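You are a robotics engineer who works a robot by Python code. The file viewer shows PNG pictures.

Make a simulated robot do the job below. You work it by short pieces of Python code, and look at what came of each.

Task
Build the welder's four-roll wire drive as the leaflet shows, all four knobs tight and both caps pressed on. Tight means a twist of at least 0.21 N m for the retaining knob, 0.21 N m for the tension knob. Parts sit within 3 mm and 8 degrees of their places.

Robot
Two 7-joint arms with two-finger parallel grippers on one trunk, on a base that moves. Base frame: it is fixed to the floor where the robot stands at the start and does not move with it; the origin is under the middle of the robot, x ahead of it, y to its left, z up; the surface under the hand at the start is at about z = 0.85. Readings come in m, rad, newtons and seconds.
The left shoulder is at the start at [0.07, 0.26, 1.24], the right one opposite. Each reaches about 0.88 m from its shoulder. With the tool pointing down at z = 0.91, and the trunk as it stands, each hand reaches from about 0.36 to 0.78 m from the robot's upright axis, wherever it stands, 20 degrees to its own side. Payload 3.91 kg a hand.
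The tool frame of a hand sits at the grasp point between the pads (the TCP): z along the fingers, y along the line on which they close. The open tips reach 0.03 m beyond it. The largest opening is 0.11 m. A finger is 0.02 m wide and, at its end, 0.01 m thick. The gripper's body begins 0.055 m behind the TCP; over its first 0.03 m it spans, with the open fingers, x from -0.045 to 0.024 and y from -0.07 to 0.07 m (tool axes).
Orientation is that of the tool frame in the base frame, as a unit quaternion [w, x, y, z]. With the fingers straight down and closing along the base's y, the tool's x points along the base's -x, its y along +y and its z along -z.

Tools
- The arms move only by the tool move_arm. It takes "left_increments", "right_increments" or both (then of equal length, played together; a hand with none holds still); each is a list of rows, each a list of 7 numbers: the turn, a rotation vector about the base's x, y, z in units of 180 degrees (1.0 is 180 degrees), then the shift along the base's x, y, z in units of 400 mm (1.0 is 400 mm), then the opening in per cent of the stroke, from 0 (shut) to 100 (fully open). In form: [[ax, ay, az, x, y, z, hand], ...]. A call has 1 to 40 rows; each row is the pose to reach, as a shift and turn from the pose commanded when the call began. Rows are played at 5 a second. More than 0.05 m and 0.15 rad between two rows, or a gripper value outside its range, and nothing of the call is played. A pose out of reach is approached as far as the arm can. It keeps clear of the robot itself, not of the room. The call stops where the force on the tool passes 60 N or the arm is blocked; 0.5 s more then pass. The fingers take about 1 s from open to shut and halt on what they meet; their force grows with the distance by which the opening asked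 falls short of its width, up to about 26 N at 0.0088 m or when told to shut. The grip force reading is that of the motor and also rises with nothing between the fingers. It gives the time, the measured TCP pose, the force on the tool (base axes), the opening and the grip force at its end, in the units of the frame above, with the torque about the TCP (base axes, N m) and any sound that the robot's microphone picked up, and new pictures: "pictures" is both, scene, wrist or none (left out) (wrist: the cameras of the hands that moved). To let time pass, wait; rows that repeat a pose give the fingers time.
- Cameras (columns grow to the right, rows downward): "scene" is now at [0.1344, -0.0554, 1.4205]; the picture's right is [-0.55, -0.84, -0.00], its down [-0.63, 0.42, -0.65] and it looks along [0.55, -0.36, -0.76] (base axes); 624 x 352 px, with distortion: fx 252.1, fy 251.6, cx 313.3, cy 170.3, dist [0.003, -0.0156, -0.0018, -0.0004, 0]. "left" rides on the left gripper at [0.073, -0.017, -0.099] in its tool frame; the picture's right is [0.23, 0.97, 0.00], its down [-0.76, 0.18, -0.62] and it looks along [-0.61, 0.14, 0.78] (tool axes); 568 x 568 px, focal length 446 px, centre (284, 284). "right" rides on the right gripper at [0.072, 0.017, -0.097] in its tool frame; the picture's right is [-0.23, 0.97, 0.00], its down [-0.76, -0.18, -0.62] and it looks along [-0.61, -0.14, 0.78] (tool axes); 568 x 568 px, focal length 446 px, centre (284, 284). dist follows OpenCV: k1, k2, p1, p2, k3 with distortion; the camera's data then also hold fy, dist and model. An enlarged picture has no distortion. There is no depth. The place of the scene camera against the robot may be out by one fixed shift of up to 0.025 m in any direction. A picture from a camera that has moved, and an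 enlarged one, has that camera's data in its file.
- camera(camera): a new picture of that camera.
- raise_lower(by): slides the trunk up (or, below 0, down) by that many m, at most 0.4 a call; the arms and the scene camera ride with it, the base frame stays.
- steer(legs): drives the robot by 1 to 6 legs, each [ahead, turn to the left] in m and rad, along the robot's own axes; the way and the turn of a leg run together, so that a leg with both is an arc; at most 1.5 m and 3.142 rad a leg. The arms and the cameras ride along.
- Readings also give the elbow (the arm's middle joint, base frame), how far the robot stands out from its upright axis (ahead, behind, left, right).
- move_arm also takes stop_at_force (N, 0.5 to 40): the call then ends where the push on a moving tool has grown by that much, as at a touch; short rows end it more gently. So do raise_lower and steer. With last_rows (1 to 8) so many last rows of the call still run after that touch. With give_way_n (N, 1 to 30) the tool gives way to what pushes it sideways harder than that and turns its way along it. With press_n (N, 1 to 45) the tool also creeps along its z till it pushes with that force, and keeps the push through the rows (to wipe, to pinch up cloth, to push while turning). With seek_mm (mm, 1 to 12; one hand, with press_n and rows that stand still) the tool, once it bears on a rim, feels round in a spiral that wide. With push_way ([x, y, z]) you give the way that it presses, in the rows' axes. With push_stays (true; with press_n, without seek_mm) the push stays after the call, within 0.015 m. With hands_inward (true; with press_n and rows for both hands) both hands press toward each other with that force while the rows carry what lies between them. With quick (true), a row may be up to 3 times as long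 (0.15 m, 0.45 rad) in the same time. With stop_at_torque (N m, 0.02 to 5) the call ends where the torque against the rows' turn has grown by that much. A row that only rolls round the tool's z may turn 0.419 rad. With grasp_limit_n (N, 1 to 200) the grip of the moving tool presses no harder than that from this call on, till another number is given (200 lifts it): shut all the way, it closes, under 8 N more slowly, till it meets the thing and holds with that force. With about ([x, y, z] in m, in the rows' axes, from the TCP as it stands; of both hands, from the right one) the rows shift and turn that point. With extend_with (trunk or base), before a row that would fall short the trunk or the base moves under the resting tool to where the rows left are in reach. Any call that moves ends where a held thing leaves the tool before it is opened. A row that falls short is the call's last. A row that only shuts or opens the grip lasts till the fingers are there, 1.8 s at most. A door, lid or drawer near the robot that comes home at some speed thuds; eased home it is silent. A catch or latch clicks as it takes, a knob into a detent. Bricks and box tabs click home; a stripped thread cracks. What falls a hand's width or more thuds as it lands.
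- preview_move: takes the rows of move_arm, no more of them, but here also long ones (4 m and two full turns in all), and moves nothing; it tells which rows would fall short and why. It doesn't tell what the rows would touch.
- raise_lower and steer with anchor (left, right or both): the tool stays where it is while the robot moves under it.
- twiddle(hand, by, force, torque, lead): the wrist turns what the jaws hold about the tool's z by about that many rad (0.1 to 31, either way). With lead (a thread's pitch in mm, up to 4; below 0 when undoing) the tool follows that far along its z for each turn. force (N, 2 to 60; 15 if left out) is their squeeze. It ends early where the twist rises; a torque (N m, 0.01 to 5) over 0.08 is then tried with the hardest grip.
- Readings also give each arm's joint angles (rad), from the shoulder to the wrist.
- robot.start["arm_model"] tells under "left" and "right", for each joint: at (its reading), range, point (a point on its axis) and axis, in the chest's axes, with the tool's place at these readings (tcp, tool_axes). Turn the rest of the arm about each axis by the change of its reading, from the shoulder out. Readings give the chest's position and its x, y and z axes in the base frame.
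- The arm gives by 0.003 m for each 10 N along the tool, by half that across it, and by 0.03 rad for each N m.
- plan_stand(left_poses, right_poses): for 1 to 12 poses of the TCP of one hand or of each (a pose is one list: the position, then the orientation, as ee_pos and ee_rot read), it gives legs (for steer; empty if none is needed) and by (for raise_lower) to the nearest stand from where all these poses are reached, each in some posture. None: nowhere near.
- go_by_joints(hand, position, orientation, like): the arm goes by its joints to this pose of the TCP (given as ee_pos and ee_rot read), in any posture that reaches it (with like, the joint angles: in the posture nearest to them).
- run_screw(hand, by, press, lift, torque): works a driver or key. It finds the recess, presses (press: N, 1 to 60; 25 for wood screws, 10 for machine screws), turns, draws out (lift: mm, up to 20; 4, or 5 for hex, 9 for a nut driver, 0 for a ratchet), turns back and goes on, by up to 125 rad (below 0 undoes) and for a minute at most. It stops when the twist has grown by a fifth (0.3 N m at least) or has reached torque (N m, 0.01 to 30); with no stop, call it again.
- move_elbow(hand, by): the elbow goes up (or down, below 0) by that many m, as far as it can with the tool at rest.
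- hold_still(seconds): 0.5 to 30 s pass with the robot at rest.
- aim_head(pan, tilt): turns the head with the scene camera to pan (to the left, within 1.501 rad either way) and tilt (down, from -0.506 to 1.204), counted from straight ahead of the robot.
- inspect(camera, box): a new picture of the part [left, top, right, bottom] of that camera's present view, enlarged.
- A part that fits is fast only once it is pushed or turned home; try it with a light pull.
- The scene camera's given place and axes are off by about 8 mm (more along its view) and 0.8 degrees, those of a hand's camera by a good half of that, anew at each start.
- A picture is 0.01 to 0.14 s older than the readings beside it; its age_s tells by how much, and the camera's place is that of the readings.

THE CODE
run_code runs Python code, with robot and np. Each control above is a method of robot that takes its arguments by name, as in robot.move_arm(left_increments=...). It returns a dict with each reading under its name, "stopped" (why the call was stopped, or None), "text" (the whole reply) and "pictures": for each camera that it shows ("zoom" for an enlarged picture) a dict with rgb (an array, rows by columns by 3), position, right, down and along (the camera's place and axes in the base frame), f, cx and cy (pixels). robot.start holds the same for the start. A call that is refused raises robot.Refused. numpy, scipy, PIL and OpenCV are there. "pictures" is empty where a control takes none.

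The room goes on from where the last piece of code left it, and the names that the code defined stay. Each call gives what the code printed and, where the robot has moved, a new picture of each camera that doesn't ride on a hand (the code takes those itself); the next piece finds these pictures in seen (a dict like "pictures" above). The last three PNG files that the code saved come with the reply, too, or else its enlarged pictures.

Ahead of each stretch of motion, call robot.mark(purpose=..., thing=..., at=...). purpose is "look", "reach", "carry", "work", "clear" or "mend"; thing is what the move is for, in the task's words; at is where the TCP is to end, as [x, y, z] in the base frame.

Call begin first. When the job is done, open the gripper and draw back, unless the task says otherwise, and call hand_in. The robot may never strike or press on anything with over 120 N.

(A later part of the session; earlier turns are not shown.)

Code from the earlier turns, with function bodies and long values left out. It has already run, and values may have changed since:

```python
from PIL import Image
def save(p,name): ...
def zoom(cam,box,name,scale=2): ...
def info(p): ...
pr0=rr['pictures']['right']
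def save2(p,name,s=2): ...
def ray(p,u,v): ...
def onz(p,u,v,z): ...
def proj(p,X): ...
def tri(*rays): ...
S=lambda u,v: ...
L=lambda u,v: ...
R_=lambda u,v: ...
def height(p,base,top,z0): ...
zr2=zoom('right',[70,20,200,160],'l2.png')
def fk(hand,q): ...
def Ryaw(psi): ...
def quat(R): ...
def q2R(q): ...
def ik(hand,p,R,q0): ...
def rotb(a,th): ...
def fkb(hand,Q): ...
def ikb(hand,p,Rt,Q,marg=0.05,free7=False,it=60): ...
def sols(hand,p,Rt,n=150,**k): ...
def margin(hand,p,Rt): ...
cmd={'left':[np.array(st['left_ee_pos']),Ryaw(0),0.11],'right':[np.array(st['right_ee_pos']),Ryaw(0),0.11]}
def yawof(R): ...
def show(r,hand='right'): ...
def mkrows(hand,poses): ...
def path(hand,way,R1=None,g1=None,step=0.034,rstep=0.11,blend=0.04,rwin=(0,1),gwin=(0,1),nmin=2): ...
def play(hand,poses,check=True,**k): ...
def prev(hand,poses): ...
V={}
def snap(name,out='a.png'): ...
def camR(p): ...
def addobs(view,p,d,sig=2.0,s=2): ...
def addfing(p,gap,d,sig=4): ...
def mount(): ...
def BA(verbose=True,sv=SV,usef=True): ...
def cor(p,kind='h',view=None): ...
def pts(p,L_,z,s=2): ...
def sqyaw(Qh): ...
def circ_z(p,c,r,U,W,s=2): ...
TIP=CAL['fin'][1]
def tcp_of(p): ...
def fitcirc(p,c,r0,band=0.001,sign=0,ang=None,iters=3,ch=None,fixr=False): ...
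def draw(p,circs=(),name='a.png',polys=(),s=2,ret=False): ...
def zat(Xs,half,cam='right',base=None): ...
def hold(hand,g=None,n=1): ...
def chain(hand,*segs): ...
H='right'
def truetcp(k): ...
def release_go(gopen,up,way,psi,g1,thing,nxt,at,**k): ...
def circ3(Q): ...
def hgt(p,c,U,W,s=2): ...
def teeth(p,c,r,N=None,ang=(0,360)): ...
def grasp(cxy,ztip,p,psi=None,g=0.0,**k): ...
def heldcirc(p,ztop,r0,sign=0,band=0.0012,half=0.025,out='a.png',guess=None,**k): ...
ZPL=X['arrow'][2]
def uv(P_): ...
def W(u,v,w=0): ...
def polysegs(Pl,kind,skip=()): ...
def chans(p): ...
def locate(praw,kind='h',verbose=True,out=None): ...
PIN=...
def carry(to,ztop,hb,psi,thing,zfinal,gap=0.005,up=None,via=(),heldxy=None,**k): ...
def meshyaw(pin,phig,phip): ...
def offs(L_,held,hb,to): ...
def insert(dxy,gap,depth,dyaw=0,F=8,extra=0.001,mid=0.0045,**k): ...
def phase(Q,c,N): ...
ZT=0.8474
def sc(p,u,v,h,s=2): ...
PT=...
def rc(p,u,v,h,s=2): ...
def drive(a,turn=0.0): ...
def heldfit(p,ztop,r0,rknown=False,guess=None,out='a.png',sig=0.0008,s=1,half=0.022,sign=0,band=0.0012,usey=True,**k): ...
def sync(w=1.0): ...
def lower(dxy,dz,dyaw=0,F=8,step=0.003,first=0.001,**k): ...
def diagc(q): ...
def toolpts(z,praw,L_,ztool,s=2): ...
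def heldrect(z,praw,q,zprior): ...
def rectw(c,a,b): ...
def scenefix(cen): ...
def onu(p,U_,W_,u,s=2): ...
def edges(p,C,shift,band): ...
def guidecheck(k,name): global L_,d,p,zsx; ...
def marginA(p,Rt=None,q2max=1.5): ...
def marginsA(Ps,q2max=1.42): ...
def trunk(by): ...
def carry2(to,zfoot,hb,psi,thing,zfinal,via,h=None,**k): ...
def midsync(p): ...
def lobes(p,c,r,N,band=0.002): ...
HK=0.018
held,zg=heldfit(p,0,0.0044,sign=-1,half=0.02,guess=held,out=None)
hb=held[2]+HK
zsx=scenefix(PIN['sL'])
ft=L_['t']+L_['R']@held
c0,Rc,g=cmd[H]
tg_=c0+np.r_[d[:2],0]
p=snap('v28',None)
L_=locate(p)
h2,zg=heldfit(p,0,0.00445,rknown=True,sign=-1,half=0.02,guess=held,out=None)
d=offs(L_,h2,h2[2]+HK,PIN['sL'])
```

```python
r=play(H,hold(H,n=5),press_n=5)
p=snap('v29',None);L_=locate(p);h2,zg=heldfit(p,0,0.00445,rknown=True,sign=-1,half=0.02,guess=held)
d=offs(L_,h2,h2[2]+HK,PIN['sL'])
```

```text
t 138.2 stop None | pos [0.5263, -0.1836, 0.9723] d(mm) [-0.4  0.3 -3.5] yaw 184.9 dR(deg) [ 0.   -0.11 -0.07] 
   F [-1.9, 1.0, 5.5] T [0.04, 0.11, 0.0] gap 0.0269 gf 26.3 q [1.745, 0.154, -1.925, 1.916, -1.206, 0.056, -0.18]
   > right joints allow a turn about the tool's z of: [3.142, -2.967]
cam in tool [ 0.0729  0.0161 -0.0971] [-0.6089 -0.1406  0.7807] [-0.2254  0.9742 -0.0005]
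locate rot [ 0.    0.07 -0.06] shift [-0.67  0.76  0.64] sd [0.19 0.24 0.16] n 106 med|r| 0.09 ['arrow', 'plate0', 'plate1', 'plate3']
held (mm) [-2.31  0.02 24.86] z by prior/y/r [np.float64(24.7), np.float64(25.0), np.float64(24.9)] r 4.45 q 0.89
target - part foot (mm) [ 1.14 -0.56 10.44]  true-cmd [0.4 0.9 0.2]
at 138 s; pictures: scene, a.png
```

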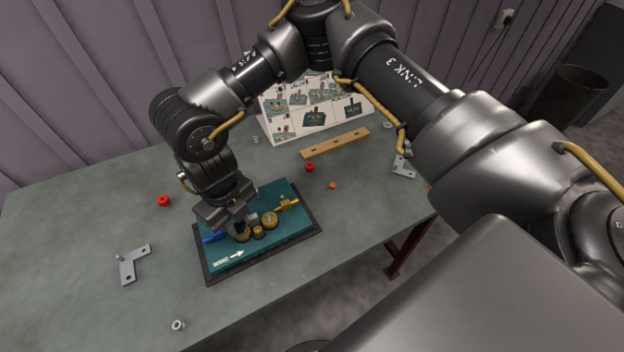

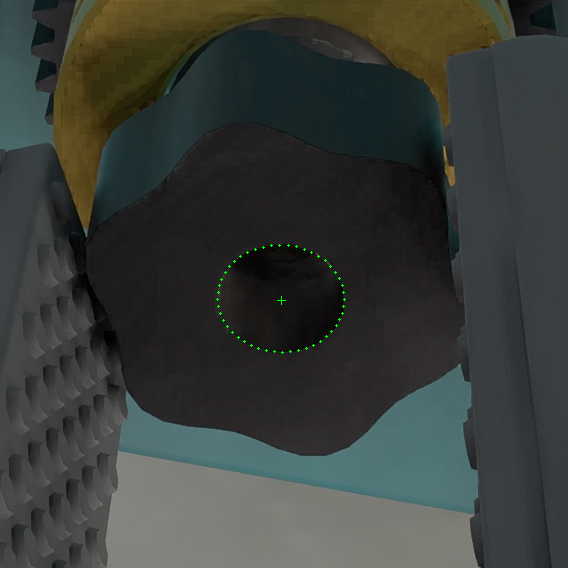

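```python
robot.mark(purpose='work',thing='retaining knob',at=[*PIN['sL'][:2],0.970])
cmd[H][0]=L_['t'].copy();c0,Rc,g=cmd[H];tg_=c0+Rc@np.r_[h2[:2],0]*[1,1,0]
r=play(H,[(c0,Rc,0.035),(tg_,Rc,0.035)])
r=robot.twiddle(hand='right',by=6.3,force=20,torque=0.32,lead=1.25);show(r);sync()
p=snap('v30',None);L_=locate(p,out='b.png')
def knobtop(p,L_,pin,w0,r0=0.00445,out='a.png',half=0.022):
    c0=np.r_[PIN[pin][:2],ZPL+w0/1000];z=L_['fix'](zat(c0,half,base=p));c,r_,q_=fitcirc(z,c0,r0,band=0.002,sign=-1)
    o=z['position'];Xq,e=tri((o,(c-o)/np.linalg.norm(c-o)),(c0,np.array([0,0,1.])));wr=o[2]+(c[2]-o[2])*r0/r_-ZPL
    print('knob top w by axis %.1f (miss %.2f), by size %.1f, q %.2f; axis in tool'%(1000*(Xq[2]-ZPL),2000*e[0],1000*wr,q_),np.round(1000*L_['R'].T@(Xq-L_['t']),1),'tips w %.1f'%(1000*(L_['t'][2]-TIP-ZPL)))
    if out: draw(z,[(c,r_)],out,s=1)
    return Xq
if L_: knobtop(p,L_,'sL',43.5)
```

```text
t 140.2 stop None | pos [0.5238, -0.1851, 0.9691] d(mm) [-0.6 -2.1 -3.4] yaw 184.8 dR(deg) [ 0.11  0.12 -0.19] 
   F [-0.6, -0.4, 0.1] T [0.02, 0.01, -0.02] gap 0.0351 gf 0.0 q [1.742, 0.157, -1.927, 1.925, -1.204, 0.047, -0.176]
   > right joints allow a turn about the tool's z of: [3.142, -2.967]
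t 166.2 stop None | pos [0.5252, -0.1835, 0.9694] d(mm) [ 0.8 -0.5 -3.1] yaw 183.9 dR(deg) [-0.33 -0.24 -1.1 ] 
   F [-0.2, -0.3, 0.5] T [0.02, 0.0, -0.03] gap 0.042 gf 0.0 q [1.642, 0.176, -1.784, 1.906, -1.365, -0.005, -0.18]
   > fingers rolled: 6.301
   > strokes: 4
cam in tool [ 0.0726  0.0157 -0.0968] [-0.6069 -0.1408  0.7822] [-0.2276  0.9737 -0.0013]
locate rot [ 0.02  0.06 -0.02] shift [-0.33  0.5   0.66] sd [0.24 0.22 0.19] n 101 med|r| 0.1 ['arrow', 'plate0', 'plate3']
knob top w by axis 45.2 (miss 0.27), by size 43.6, q 0.82; axis in tool [-0.5  0.6 21. ] tips w 33.4
at 166 s; pictures: scene, b.png, a.png
```

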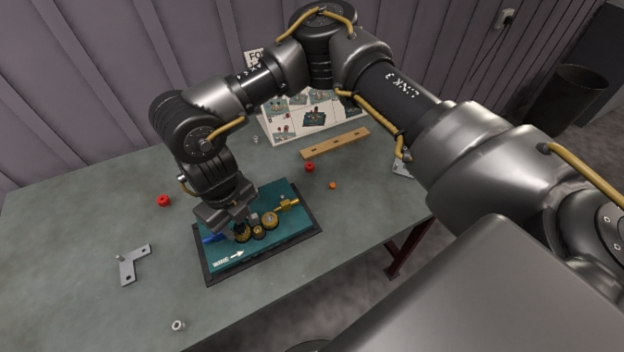

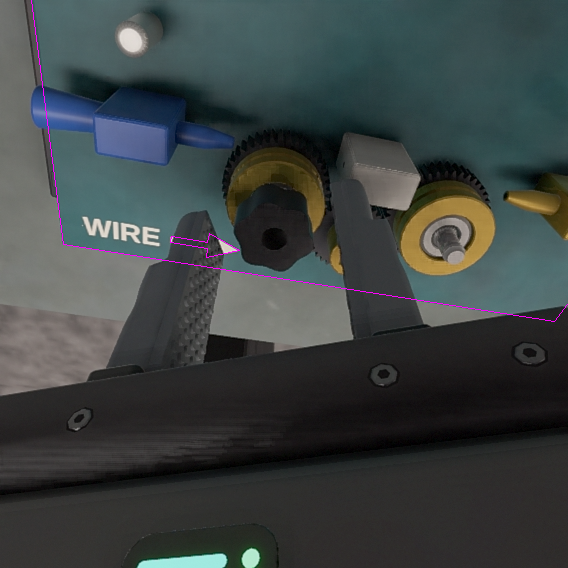

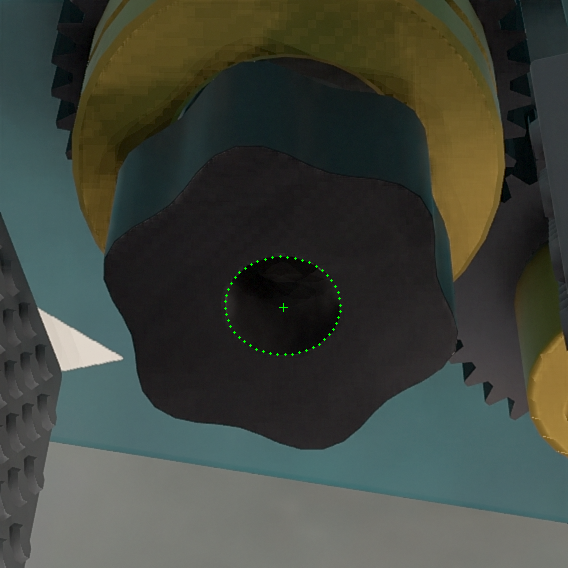

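```python
def relknob(z,pin,rr=0.0178,wr=24.1,wk=44,r0=0.00445,arc=None):
    o=z['position'];a0=np.degrees(np.arctan2(*(o-PIN[pin])[[1,0]]))
    cr,r1,q1=fitcirc(z,np.r_[PIN[pin][:2],ZPL+wr/1000],rr,band=0.0007,sign=1,ang=np.arange(a0-75,a0+75,2.),fixr=True)
    c,r_,q_=fitcirc(z,np.r_[PIN[pin][:2],ZPL+wk/1000],r0,band=0.002,sign=-1)
    Xq,e=tri((o,(c-o)/np.linalg.norm(c-o)),(cr,np.array([0,0,1.])));print('roll centre',uv(cr),round(q1,2),'knob top',round(1000*(Xq[2]-ZPL),2),'miss',round(2000*e[0],2),'by size',round(1000*(o[2]+(c[2]-o[2])*r0/r_-ZPL),1))
    return cr,c
L29=locate(V['v29']['p']);relknob(L29['fix'](zg),'sL')
z30=L_['fix'](zat(PIN['sL'],0.024,base=p));relknob(z30,'sL')
SOFF=np.array([-0.002,-0.002,-0.002])
def scenefix(cen,half=0.04):
    global SOFF
    b=robot.camera(camera='scene')['pictures']['scene'];z=zat([W(-69,124),W(-69,-124),W(99,124),W(99,-124)],0.006,cam='scene',base=b)
    best=None
    for dx in[(0,0),(0.003,0),(-0.003,0),(0,0.003),(0,-0.003)]:
        raw=dict(z['raw']);off=SOFF+[*dx,0];raw['position']=raw['position']+off;Ls=locate(raw,kind='s',verbose=False)
        if Ls is None: continue
        n=len(edges(Ls['cam'],chans(raw),np.zeros(3),0.0012))
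        if best is None or n>best[0]: best=(n,Ls,off)
    n,Ls,off=best;SOFF=off+Ls['x'][3:]*0.7;print('scene edges',n,'offset',np.round(1000*(off+Ls['x'][3:]),1))
    q=zat(cen,half,cam='scene',base=b);q['position']=q['position']+off;return Ls['fix'](q)
zsx=scenefix(PIN['sL'],0.03);draw(zsx,[(W(-18.86,33.9,24.1),0.0178),(W(-18.86,33.9,43.5),0.00445)],'a.png')
```

```text
locate rot [ 0.    0.07 -0.06] shift [-0.67  0.76  0.64] sd [0.19 0.24 0.16] n 106 med|r| 0.09 ['arrow', 'plate0', 'plate1', 'plate3']
roll centre [-18.9   33.91  24.1 ] 0.48 knob top 46.46 miss 0.33 by size 44.8
roll centre [-19.16  34.09  24.1 ] 0.6 knob top 44.83 miss 0.05 by size 43.7
scene edges 272 offset [ 1.9 -1.  -3. ]
at 166 s; pictures: a.png
```

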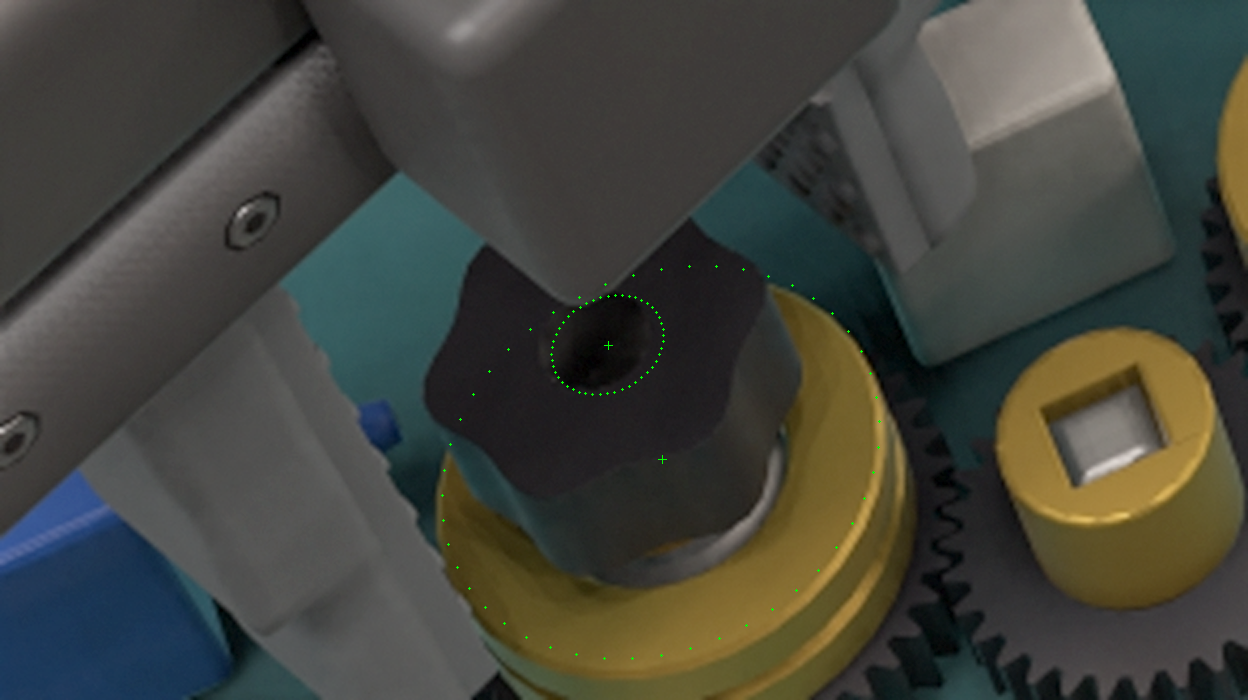

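```python
r=robot.twiddle(hand='right',by=20,force=20,torque=0.32,lead=0.3);show(r);sync()
p=snap('v31',None);L_=locate(p,out='b.png')
if L_:
    knobtop(p,L_,'sL',42);relknob(L_['fix'](zat(PIN['sL'],0.024,base=p)),'sL',wk=42)
```

```text
t 225.0 stop the twist at the wrist rose to the torque asked for | pos [0.5254, -0.1843, 0.9663] d(mm) [ 0.2 -0.8 -3.1] yaw 192.3 dR(deg) [-0.47 -0.22  8.39] 
   F [0.7, 0.4, -0.4] T [0.01, -0.03, 0.01] gap 0.0637 gf 0.1 q [1.672, 0.162, -1.841, 1.909, -1.309, 0.0, -0.316]
   > fingers rolled: 12.654
   > strokes: 7
   > stopped: the twist at the wrist rose to the torque asked for
cam in tool [ 0.0733  0.0147 -0.097 ] [-0.6067 -0.1439  0.7818] [-0.2276  0.9737  0.0025]
locate rot [-0.04  0.11 -0.03] shift [-0.48  0.06  0.93] sd [0.2  0.19 0.14] n 111 med|r| 0.1 ['arrow', 'plate0', 'plate1', 'plate3']
knob top w by axis 42.7 (miss 0.36), by size 40.1, q 0.78; axis in tool [-1.   0.7 21. ] tips w 30.8
roll centre [-19.2   34.12  24.1 ] 0.79 knob top 42.21 miss 0.03 by size 40.7
at 225 s; pictures: scene, b.png, a.png
```

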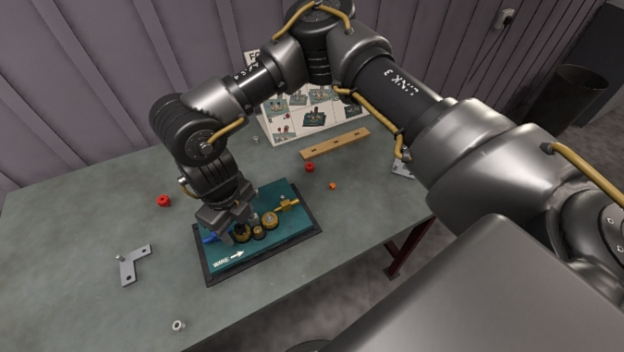

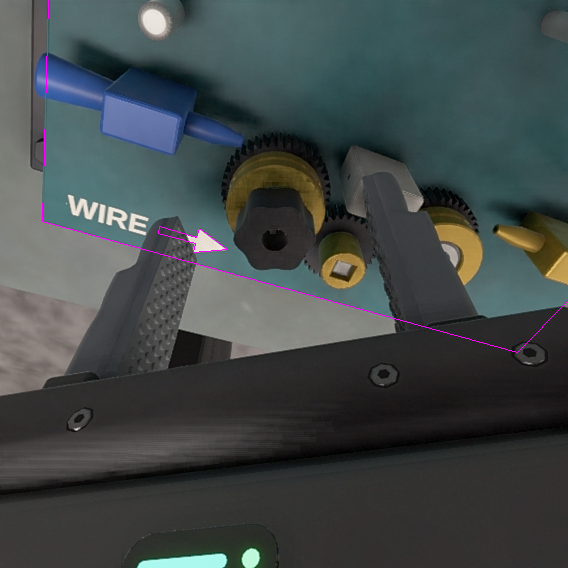

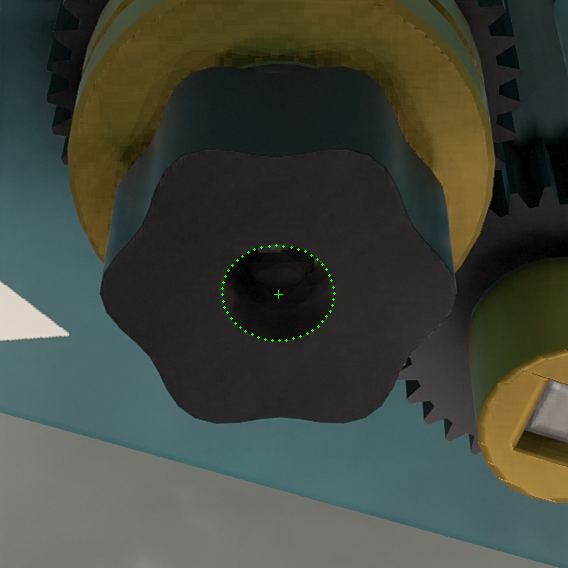

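```python
k2=np.r_[PT['knob2'][:2],ZT+HK]
zk=zat(k2,0.05,cam='scene');zk['position']=zk['position']+SOFF;draw(zk,[(k2,0.0044)],'a.png')
cp=cor(pr0,view='v0');im=draw(cp,[],ret=True,s=8)[1440:1820,180:560];Image.fromarray(im).save('b.png')
```

```text
at 225 s; pictures: a.png, b.png
```

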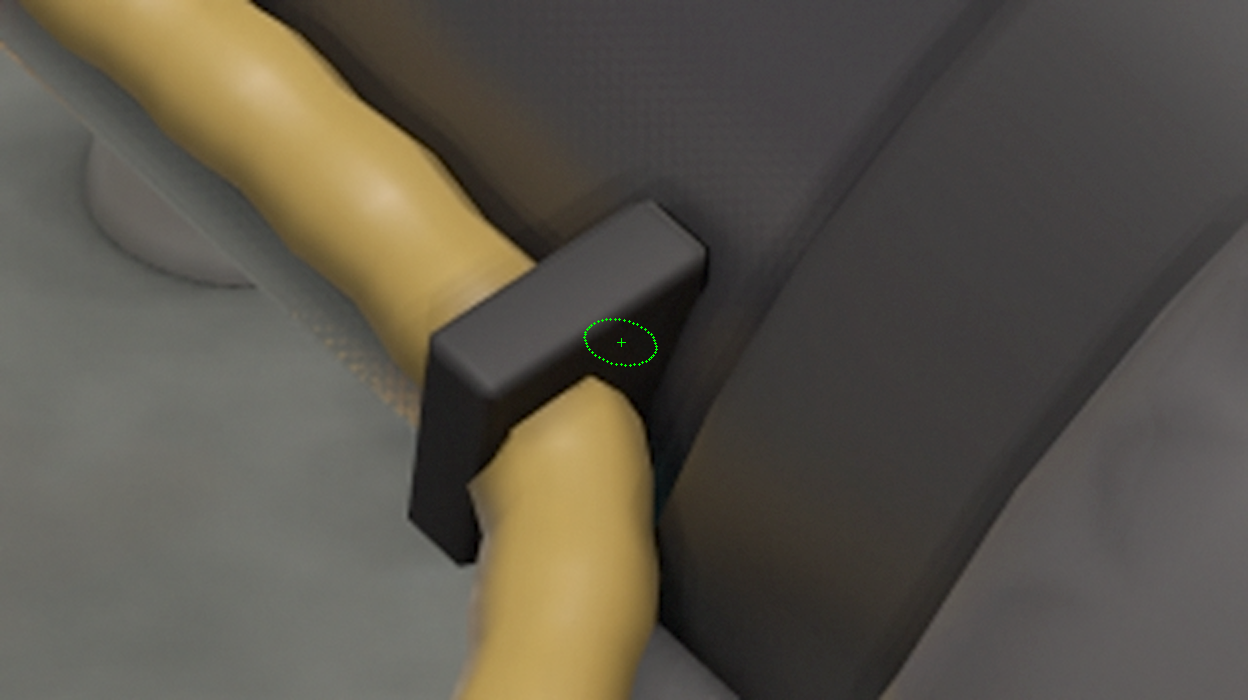

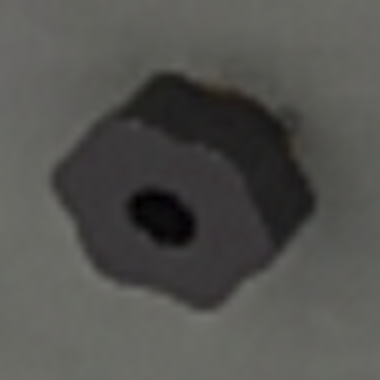

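```python
Qk=pts(cp,np.array([(112,117),(225,152),(276,255),(210,312),(102,277),(50,180)])+[180,1440],ZT+HK,s=8);k2=pts(cp,[(163+180,216+1440)],ZT+HK,s=8)[0];lb=phase(Qk,k2,6);print(k2,lb,np.linalg.norm(Qk-k2,axis=1))
psi=lb+60*round((140-lb)/60);print(psi)
cmd[H][0]=L_['t'].copy();cmd[H][2]=0.0637
def go(up,way,psi,g1,nxt,at,**k):
    c0=cmd[H][0].copy();robot.mark(purpose='reach',thing=nxt,at=list(map(float,at)))
    kw=dict(step=0.036,blend=0.05,rwin=(0.15,0.9),gwin=(0.2,0.5));kw.update(k)
    ps=path(H,[np.r_[c0[:2],up]]+way,R1=Ryaw(psi),g1=g1,**kw)
    if 'every row' not in prev(H,ps)['text']: raise RuntimeError('out of reach')
    return play(H,ps)
r=go(1.015,[[0.48,-0.42,1.005],[*k2[:2],0.965],[*k2[:2],0.93]],psi,0.044,'second retaining knob',[*k2[:2],0.889])
p=snap('v32',None);z32=zat(k2,0.024,base=p);c,r_,q_=fitcirc(z32,k2,0.00445,band=0.003,sign=-1);print(c,r_,q_);draw(z32,[(c,r_)],'a.png',s=1)
zsx=scenefix(W(-10,0,20),0.06);draw(zsx,[(W(-18.86,33.9,24.1),0.0178),(W(-18.86,33.9,41),0.00445)],'b.png')
```

```text
[ 0.4398 -0.7967  0.8654] -5.501107224263959 [0.0142 0.0143 0.014  0.0142 0.0142 0.0138]
114.49889277573604
23 rows; preview: every row is in reach
t 230.0 stop None | pos [0.4382, -0.798, 0.9302] d(mm) [-1.6 -1.3  0.2] yaw 114.5 dR(deg) [ 0.1  -0.06 -0.  ] 
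   F [-1.0, 0.9, -0.2] T [0.01, -0.01, 0.02] gap 0.0442 gf 0.0 q [1.597, 0.867, -2.323, 0.607, -1.114, 0.595, -0.819]
   > right joints allow a turn about the tool's z of: [4.014, -2.269]
cam in tool [ 0.072   0.0159 -0.0971] [-0.6082 -0.1411  0.7812] [-0.2267  0.974  -0.0006]
[ 0.4376 -0.797   0.8654] 0.004095292525333801 0.25555555555555554
scene edges 322 offset [ 2.3 -2.  -2.8]
at 230 s; pictures: scene, a.png, b.png
```

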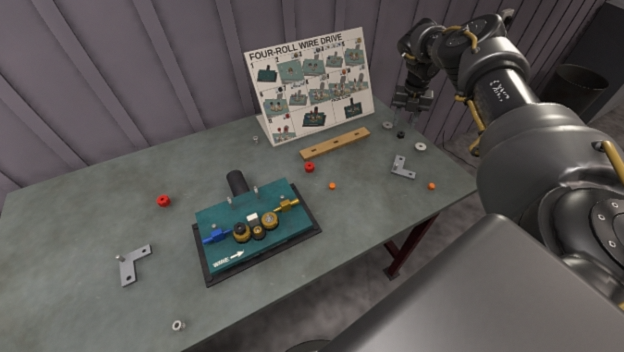

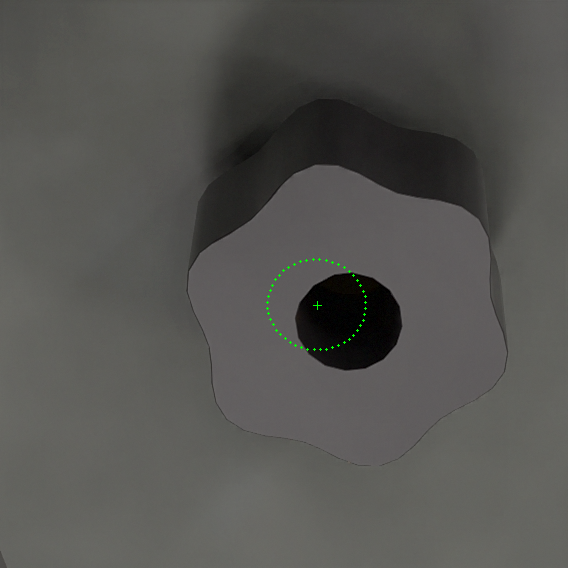

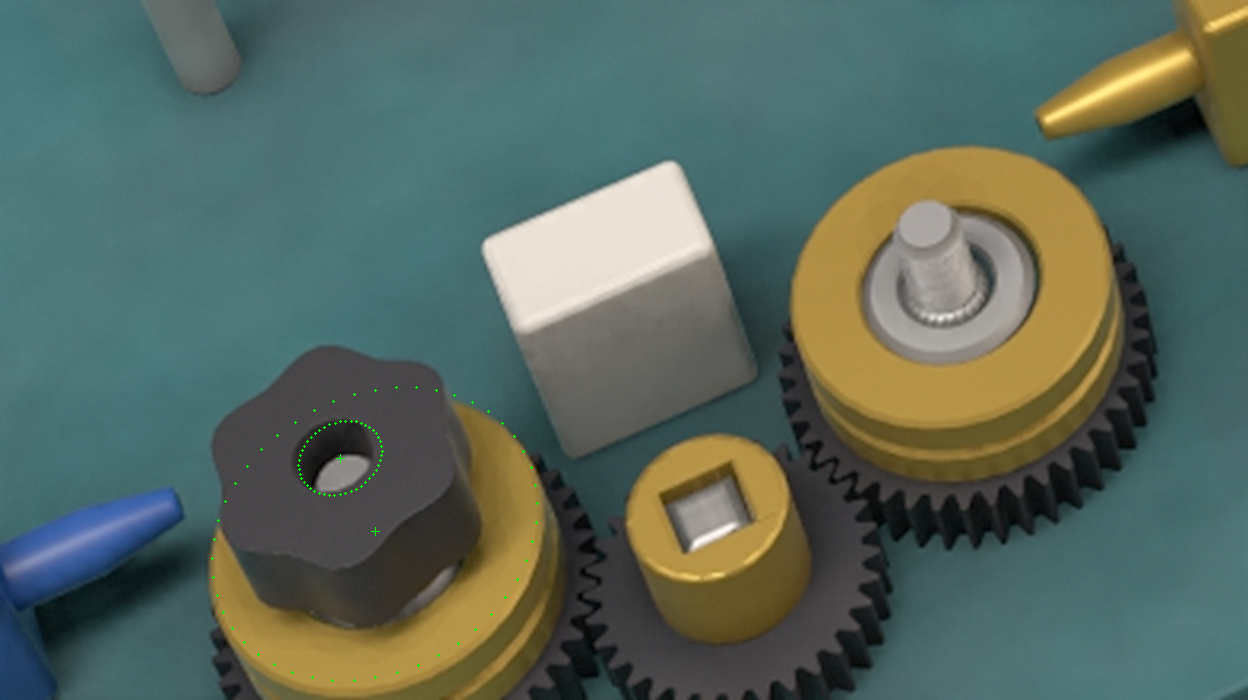

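```python
c,r_,q_=fitcirc(z32,onz(z32,348,321,ZT+HK),0.00445,band=0.001,sign=-1);print(c,r_,q_)
Qk=pts(z32,[(328,164),(479,212),(506,366),(372,467),(222,415),(189,268)],ZT+HK,s=1);lb=phase(Qk,c,6);psi=lb+60*round((115-lb)/60);print(psi)
sync(0.5)
r=grasp(c,ZT+HK-0.0085,V['v32']['p'],psi=psi)
p=snap('g_k2',None)
held,zg=heldfit(p,ZT+HK,0.00445,rknown=True,sign=-1,half=0.02,band=0.0025);midsync(p);hb=held[2]+HK
```

```text
[ 0.4346 -0.7961  0.8654] 0.0044403712188758795 1.0
111.37261109293519
t 231.4 stop None | pos [0.4352, -0.7938, 0.889] d(mm) [ 0.   1.3 -0.9] yaw 111.5 dR(deg) [ 0.12 -0.22  0.14] 
   F [-0.5, 0.0, 0.6] T [0.04, -0.01, 0.0] gap 0.0269 gf 25.4 q [1.487, 0.86, -2.265, 0.576, -1.044, 0.581, -0.745]
   > right joints allow a turn about the tool's z of: [4.014, -2.443]
cam in tool [ 0.0729  0.0164 -0.0984] [-0.6077 -0.1396  0.7818] [-0.2247  0.9745 -0.0007]
held (mm) [ 0.65 -0.   23.84] z by prior/y/r [np.float64(24.0), np.float64(23.8), np.float64(23.6)] r 4.46 q 1.0
at 231 s; pictures: scene, a.png
```

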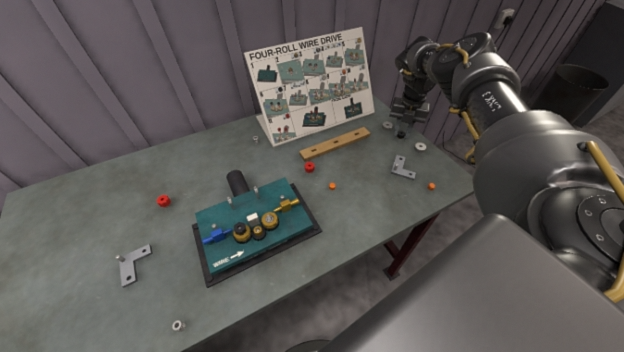

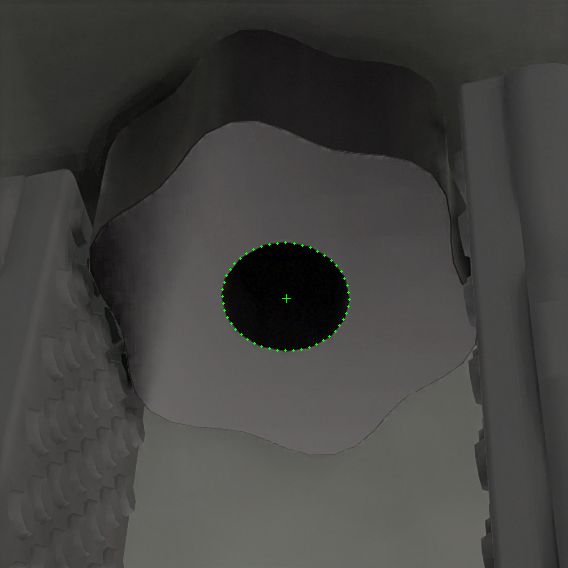

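```python
r=carry2(PIN['sR'],PIN['sR'][2]+0.005,hb,150,'second retaining knob',ZPL+0.023,[0.95,[0.475,-0.44,1.005],1.012])
p=snap('v33',None);L_=locate(p,out='b.png')
held,zg=heldfit(p,0,0.00445,rknown=True,sign=-1,half=0.024,guess=held,out=None);hb=held[2]+HK
d=offs(L_,held,hb,PIN['sR'])
zf=L_['fix'](zat([W(-18.86,-33.9,24)],0.024,base=p));a0=150+180
cr,r1,q1=fitcirc(zf,W(-18.86,-33.9,24.1),0.0178,band=0.0007,sign=1,ang=np.arange(a0-85,a0+85,2.),fixr=True);print('roll',uv(cr),q1)
draw(zf,[(cr,r1)],'a.png',s=1)
```

```text
22 rows; preview: every row is in reach
t 236.0 stop None | pos [0.5017, -0.2467, 0.9872] d(mm) [ 0.6 -0.   0.2] yaw 149.7 dR(deg) [ 0.03  0.11 -0.27] 
   F [0.1, 0.3, 0.2] T [-0.01, -0.01, -0.01] gap 0.0269 gf 26.3 q [1.784, 0.333, -1.934, 2.068, -1.22, 0.042, 0.396]
   > right joints allow a turn about the tool's z of: [2.618, -3.316]
cam in tool [ 0.0709  0.0149 -0.0969] [-0.607  -0.1412  0.7821] [-0.2246  0.9745  0.0015]
locate rot [-0.06 -0.04 -0.13] shift [ 0.47 -0.82  0.5 ] sd [0.24 0.2  0.15] n 115 med|r| 0.12 ['arrow', 'plate0', 'plate1', 'plate3']
held (mm) [ 0.19 -0.08 24.43] z by prior/y/r [np.float64(23.8), np.float64(24.0), np.float64(26.8)] r 4.37 q 0.76
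target - part foot (mm) [-0.88 -0.76 -4.32]  true-cmd [ 1.3  0.5 -0.1]
roll [-19.19 -34.77  24.1 ] 0.7529411764705882
at 236 s; pictures: scene, b.png, a.png
```

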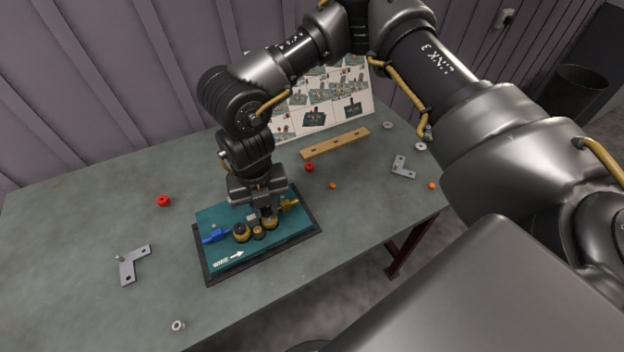

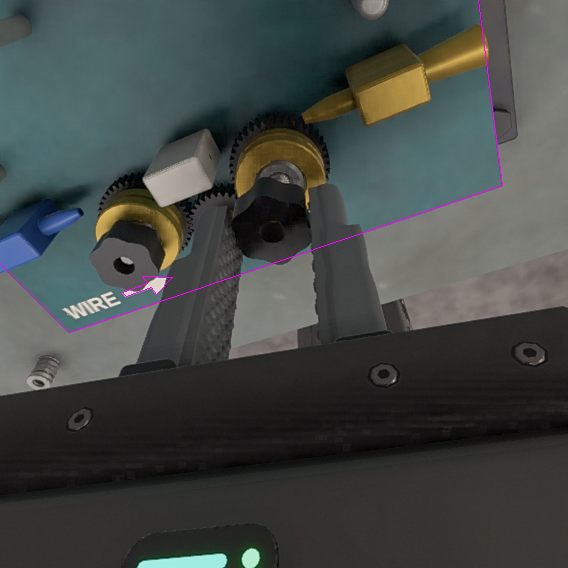

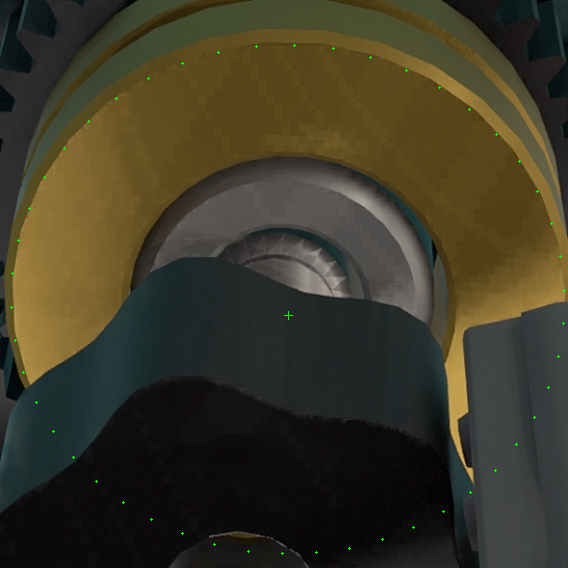

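```python
held=np.array([0.00065,0,0.02384]);hb=held[2]+HK;d=offs(L_,held,hb,PIN['sR'])
cmd[H][0]=L_['t'].copy()
r=insert(d,-d[2],0.0125,mid=0.002,F=5,extra=0)
p=snap('v34',None);L_=locate(p);d=offs(L_,held,hb,PIN['sR'])
```

```text
target - part foot (mm) [-1.25 -0.47 -4.91]  true-cmd [ 1.3  0.5 -0.1]
t 238.4 stop stopped in row 9 (right hand): the force on the tool changed by as much as was asked; the commanded pose now lies on the row's line, as far along as the tool got | pos [0.4993, -0.2473, 0.9714] d(mm) [-1.8 -0.6  1.9] yaw 149.9 dR(deg) [ 0.17  0.19 -0.13] 
   F [-1.5, 2.1, 0.4] T [0.05, 0.05, 0.01] gap 0.0269 gf 25.8 q [1.752, 0.333, -1.946, 2.059, -1.211, 0.009, 0.386]
   > right joints allow a turn about the tool's z of: [2.618, -3.316]
   > stopped in row 9 (right hand): the force on the tool changed by as much as was asked; the commanded pose now lies on the row's line, as far along as the tool got
cam in tool [ 0.0715  0.0151 -0.0991] [-0.6066 -0.1415  0.7823] [-0.2267  0.9739  0.0005]
locate rot [-0.01 -0.01 -0.12] shift [ 0.7   0.21 -0.41] sd [0.23 0.19 0.15] n 119 med|r| 0.08 ['arrow', 'plate0', 'plate1', 'plate3']
target - part foot (mm) [ 0.58 -0.56  9.6 ]  true-cmd [1.4 1.1 1. ]
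at 238 s; pictures: scene
```

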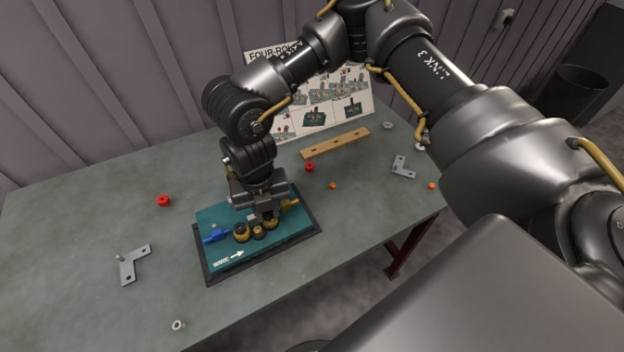

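```python
robot.mark(purpose='work',thing='second retaining knob',at=[*PIN['sR'][:2],0.969])
r=robot.twiddle(hand='right',by=26,force=20,torque=0.32,lead=0.3);show(r);sync();cmd[H][2]=r['right_finger_gap']
p=snap('v35',None);L_=locate(p,out='b.png')
if L_:
    knobtop(p,L_,'sR',42);relknob(L_['fix'](zat(PIN['sR'],0.024,base=p)),'sR',wk=42)
```

```text
t 312.2 stop the twist at the wrist rose to the torque asked for | pos [0.5004, -0.2471, 0.9675] d(mm) [ 1.1  0.2 -3.9] yaw 165.9 dR(deg) [ 0.09  0.33 15.86] 
   F [-0.3, 0.6, 0.4] T [-0.03, -0.01, -0.01] gap 0.0427 gf 0.1 q [1.571, 0.372, -1.691, 2.032, -1.463, -0.049, 0.07]
   > fingers rolled: 18.884
   > strokes: 9
   > stopped: the twist at the wrist rose to the torque asked for
cam in tool [ 0.0725  0.0156 -0.0985] [-0.6055 -0.1418  0.783 ] [-0.2285  0.9735 -0.0003]
locate rot [-0.01  0.01 -0.06] shift [ 0.36  0.35 -0.16] sd [0.21 0.24 0.14] n 101 med|r| 0.13 ['arrow', 'plate0', 'plate1']
knob top w by axis 43.3 (miss 0.06), by size 38.4, q 0.58; axis in tool [-0.1  0.5 21.7] tips w 32.1
roll centre [-18.2  -33.76  24.1 ] 0.4 knob top 44.2 miss 0.23 by size 40.3
at 312 s; pictures: scene, b.png, a.png
```

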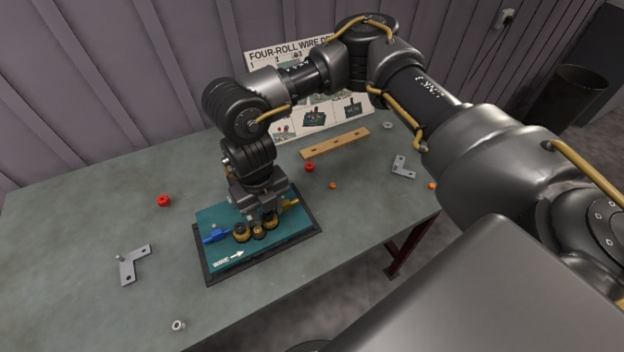

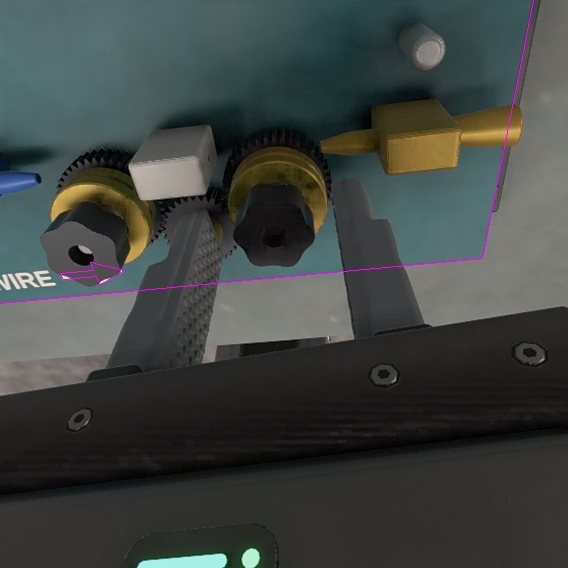

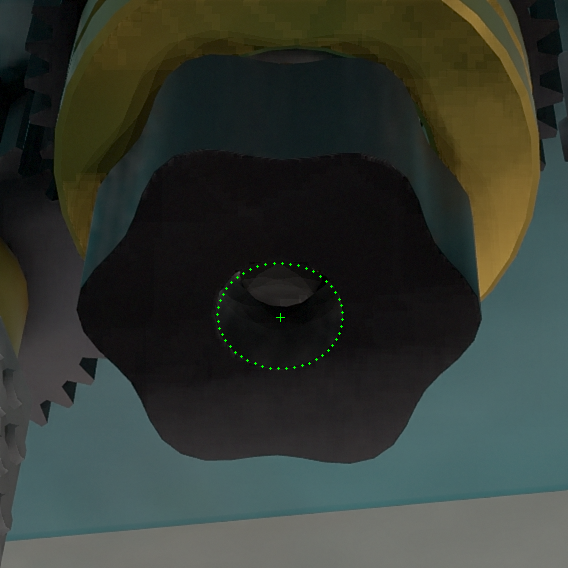

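```python
cv2_=cor(zr2,view='v0');zA=ZT+0.010
A=pts(cv2_,[(464,289),(370,877),(465,95),(287,233),(553,587),(214,838),(395,1049),(905,703)],zA);ax_=onz(cv2_,720/2,765/2,ZT+0.0335)
e1=(A[2]-A[7])/np.linalg.norm(A[2]-A[7]);e1b=(A[3]-A[4])/np.linalg.norm(A[3]-A[4]);e1=(e1+e1b)/np.linalg.norm(e1+e1b);e2=np.array([-e1[1],e1[0],0]);angA=np.degrees(np.arctan2(e1[1],e1[0]))%360
print(angA,[(round(1000*(a-A[0])@e1+66.8,1),round(1000*(a-A[0])@e2+33.9,1)) for a in list(A)+[ax_]])
gp=A[0]-0.0125*e1;psi=(angA+180)%360;print(gp,psi)
if L_: cmd[H][0]=L_['t'].copy()
r=go(1.012,[[0.43,-0.45,0.995],[*gp[:2],0.955],[*gp[:2],0.925]],psi,0.04,'left pressure arm',[*gp[:2],0.883],rstep=0.135,rwin=(0.08,0.95))
p=snap('v36',None);z36=zat(A[:2],0.025,base=p);draw(z36,[(A[0],0.005),(A[1],0.005)],'a.png',polys=[A[2:]])
zsx=scenefix(W(-10,0,20),0.06);draw(zsx,[(W(-18.86,-33.9,41.3),0.00445),(W(-18.86,33.9,41.3),0.00445)],'b.png',s=1)
```

```text
197.3238291700876 [(np.float64(66.8), np.float64(33.9)), (np.float64(26.4), np.float64(86.4)), (np.float64(80.1), np.float64(21.3)), (np.float64(80.0), np.float64(46.1)), (np.float64(39.7), np.float64(46.3)), (np.float64(38.7), np.float64(98.7)), (np.float64(9.8), np.float64(98.5)), (np.float64(10.5), np.float64(20.8)), (np.float64(18.7), np.float64(33.5))]
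[ 0.3405 -0.6526  0.8574] 17.323829170087606
26 rows; preview: every row is in reach
t 317.9 stop None | pos [0.3375, -0.6531, 0.9249] d(mm) [-3.  -0.5 -0.1] yaw 17.0 dR(deg) [ 0.02 -0.11 -0.3 ] 
   F [0.1, -0.3, -1.2] T [-0.02, 0.01, 0.02] gap 0.0402 gf 0.0 q [1.819, 1.36, -2.173, 1.758, -1.206, -0.016, 1.386]
   > right joints allow a turn about the tool's z of: [1.571, -4.363]
cam in tool [ 0.0694  0.0171 -0.0982] [-0.6072 -0.1415  0.7818] [-0.2255  0.9741  0.0013]
scene edges 318 offset [ 2.6 -2.5 -2.7]
at 318 s; pictures: scene, a.png, b.png
```

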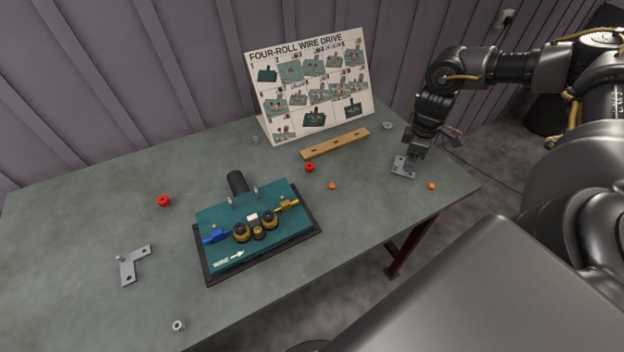

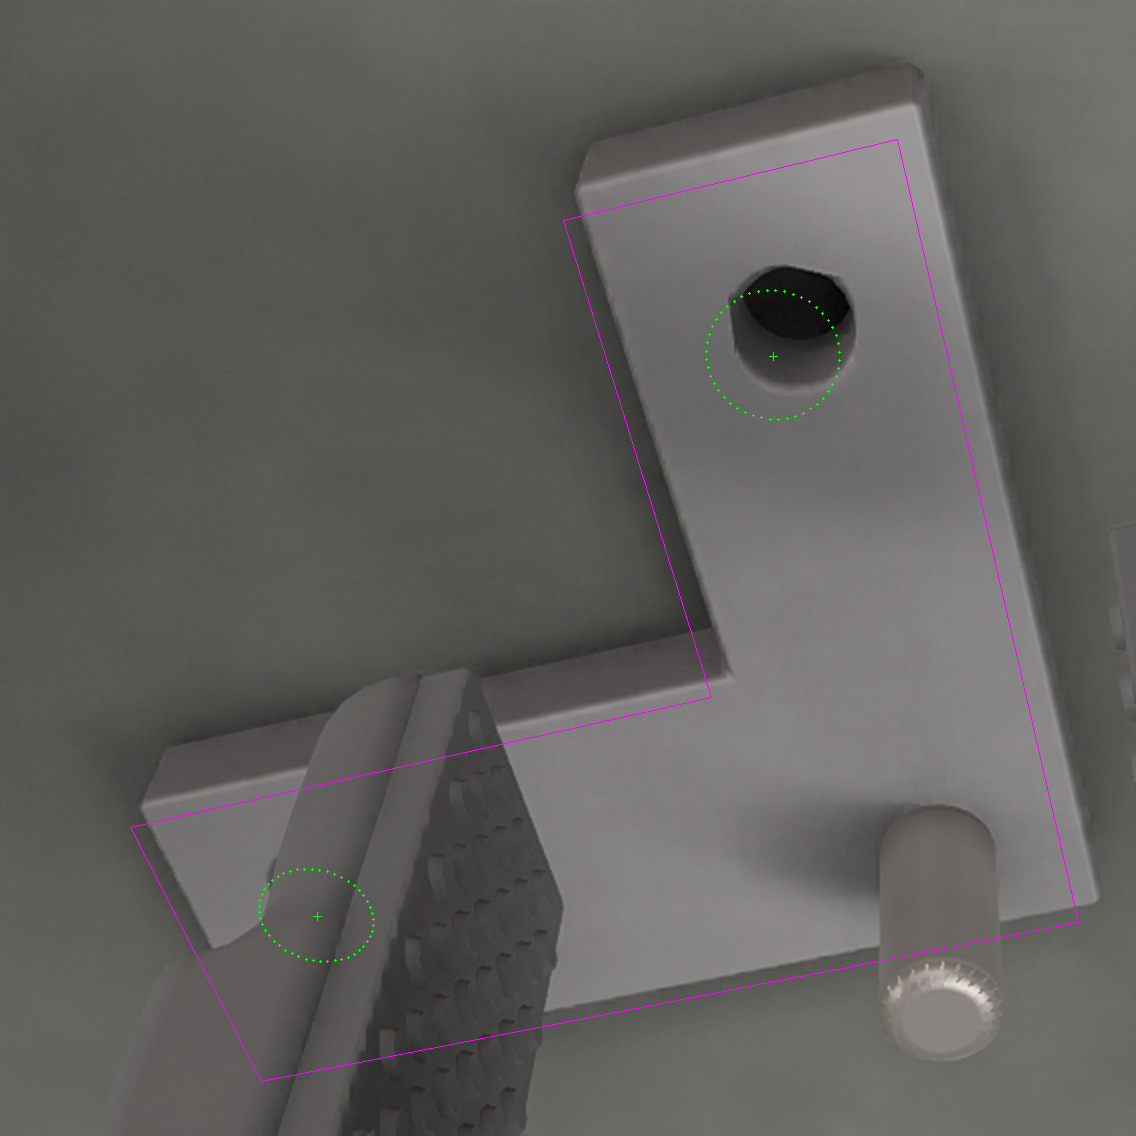

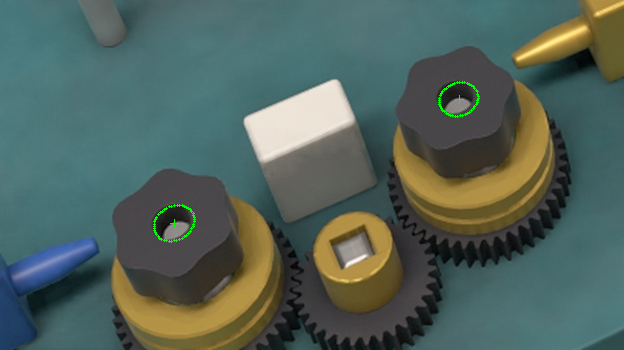

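```python
ARM=dict(e_in=(79.9,21.3),e_out=(79.9,46.4),inner=(39.8,46.4),outer=(10.5,21.3),p_back=(39.7,99.1),p_front=(10.5,99.1),stud=(66.8,33.9),pivot=(27.15,86.5))
def rigid(M,Q):
    M=np.array(M)/1000;Q=np.array(Q)[:,:2];m=M.mean(0);q=Q.mean(0);a=((M-m)*[1,1]);b=Q-q
    th=np.arctan2((a[:,0]*b[:,1]-a[:,1]*b[:,0]).sum(),(a*b).sum());Rr=np.array([[np.cos(th),-np.sin(th)],[np.sin(th),np.cos(th)]]);sc_=((a@Rr.T)*b).sum()/(a*a).sum()
    print('yaw %.2f scale %.4f res'%(np.degrees(th),sc_),np.round(1000*(b-a@Rr.T),2).tolist());return np.degrees(th),(lambda x:q+Rr@(np.array(x)/1000-m)),sc_
d_=dict(e_in=(918,103),e_out=(576,188),inner=(735,677),outer=(1098,900),p_back=(141,807),stud=(794,330))
th,T_,sc_=rigid([ARM[k] for k in d_],pts(z36,list(d_.values()),zA))
print('foot',hgt(z36,pts(z36,[(576,188)],zA)[0],594,143), 'axle top',hgt(z36,np.r_[T_((18.7,33.9)),zA],941,1019))
gp=T_((54.5,33.85));sync(0.5)
r=grasp(gp,ZT+0.002,V['v36']['p'],psi=(th+180)%360)
p=snap('g_aA',None);t,Rt=tcp_of(p);zg=zat([np.r_[T_((70,30)),zA],np.r_[T_((27,80)),zA]],0.022,base=p);draw(zg,[],'a.png')
```

```text
yaw -161.93 scale 1.0044 res [[-0.38, 0.06], [-0.51, -0.08], [0.31, 0.2], [0.09, -0.19], [0.25, -0.07], [0.24, 0.09]]
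foot (np.float64(0.8470872995481408), 0.00014088910261323212) axle top (np.float64(0.8810995533853616), 9.829699301894871e-05)
t 319.4 stop None | pos [0.3381, -0.6518, 0.8824] d(mm) [0.4 0.7 0.3] yaw 18.1 dR(deg) [-0.04  0.23 -0.01] 
   F [0.4, -0.9, -1.1] T [0.01, -0.02, -0.03] gap 0.0256 gf 25.8 q [1.691, 1.318, -2.194, 1.707, -1.07, -0.037, 1.36]
   > right joints allow a turn about the tool's z of: [1.571, -4.363]
cam in tool [ 0.0708  0.0166 -0.0978] [-0.6059 -0.1423  0.7826] [-0.227   0.9738  0.0014]
at 319 s; pictures: scene, a.png
```

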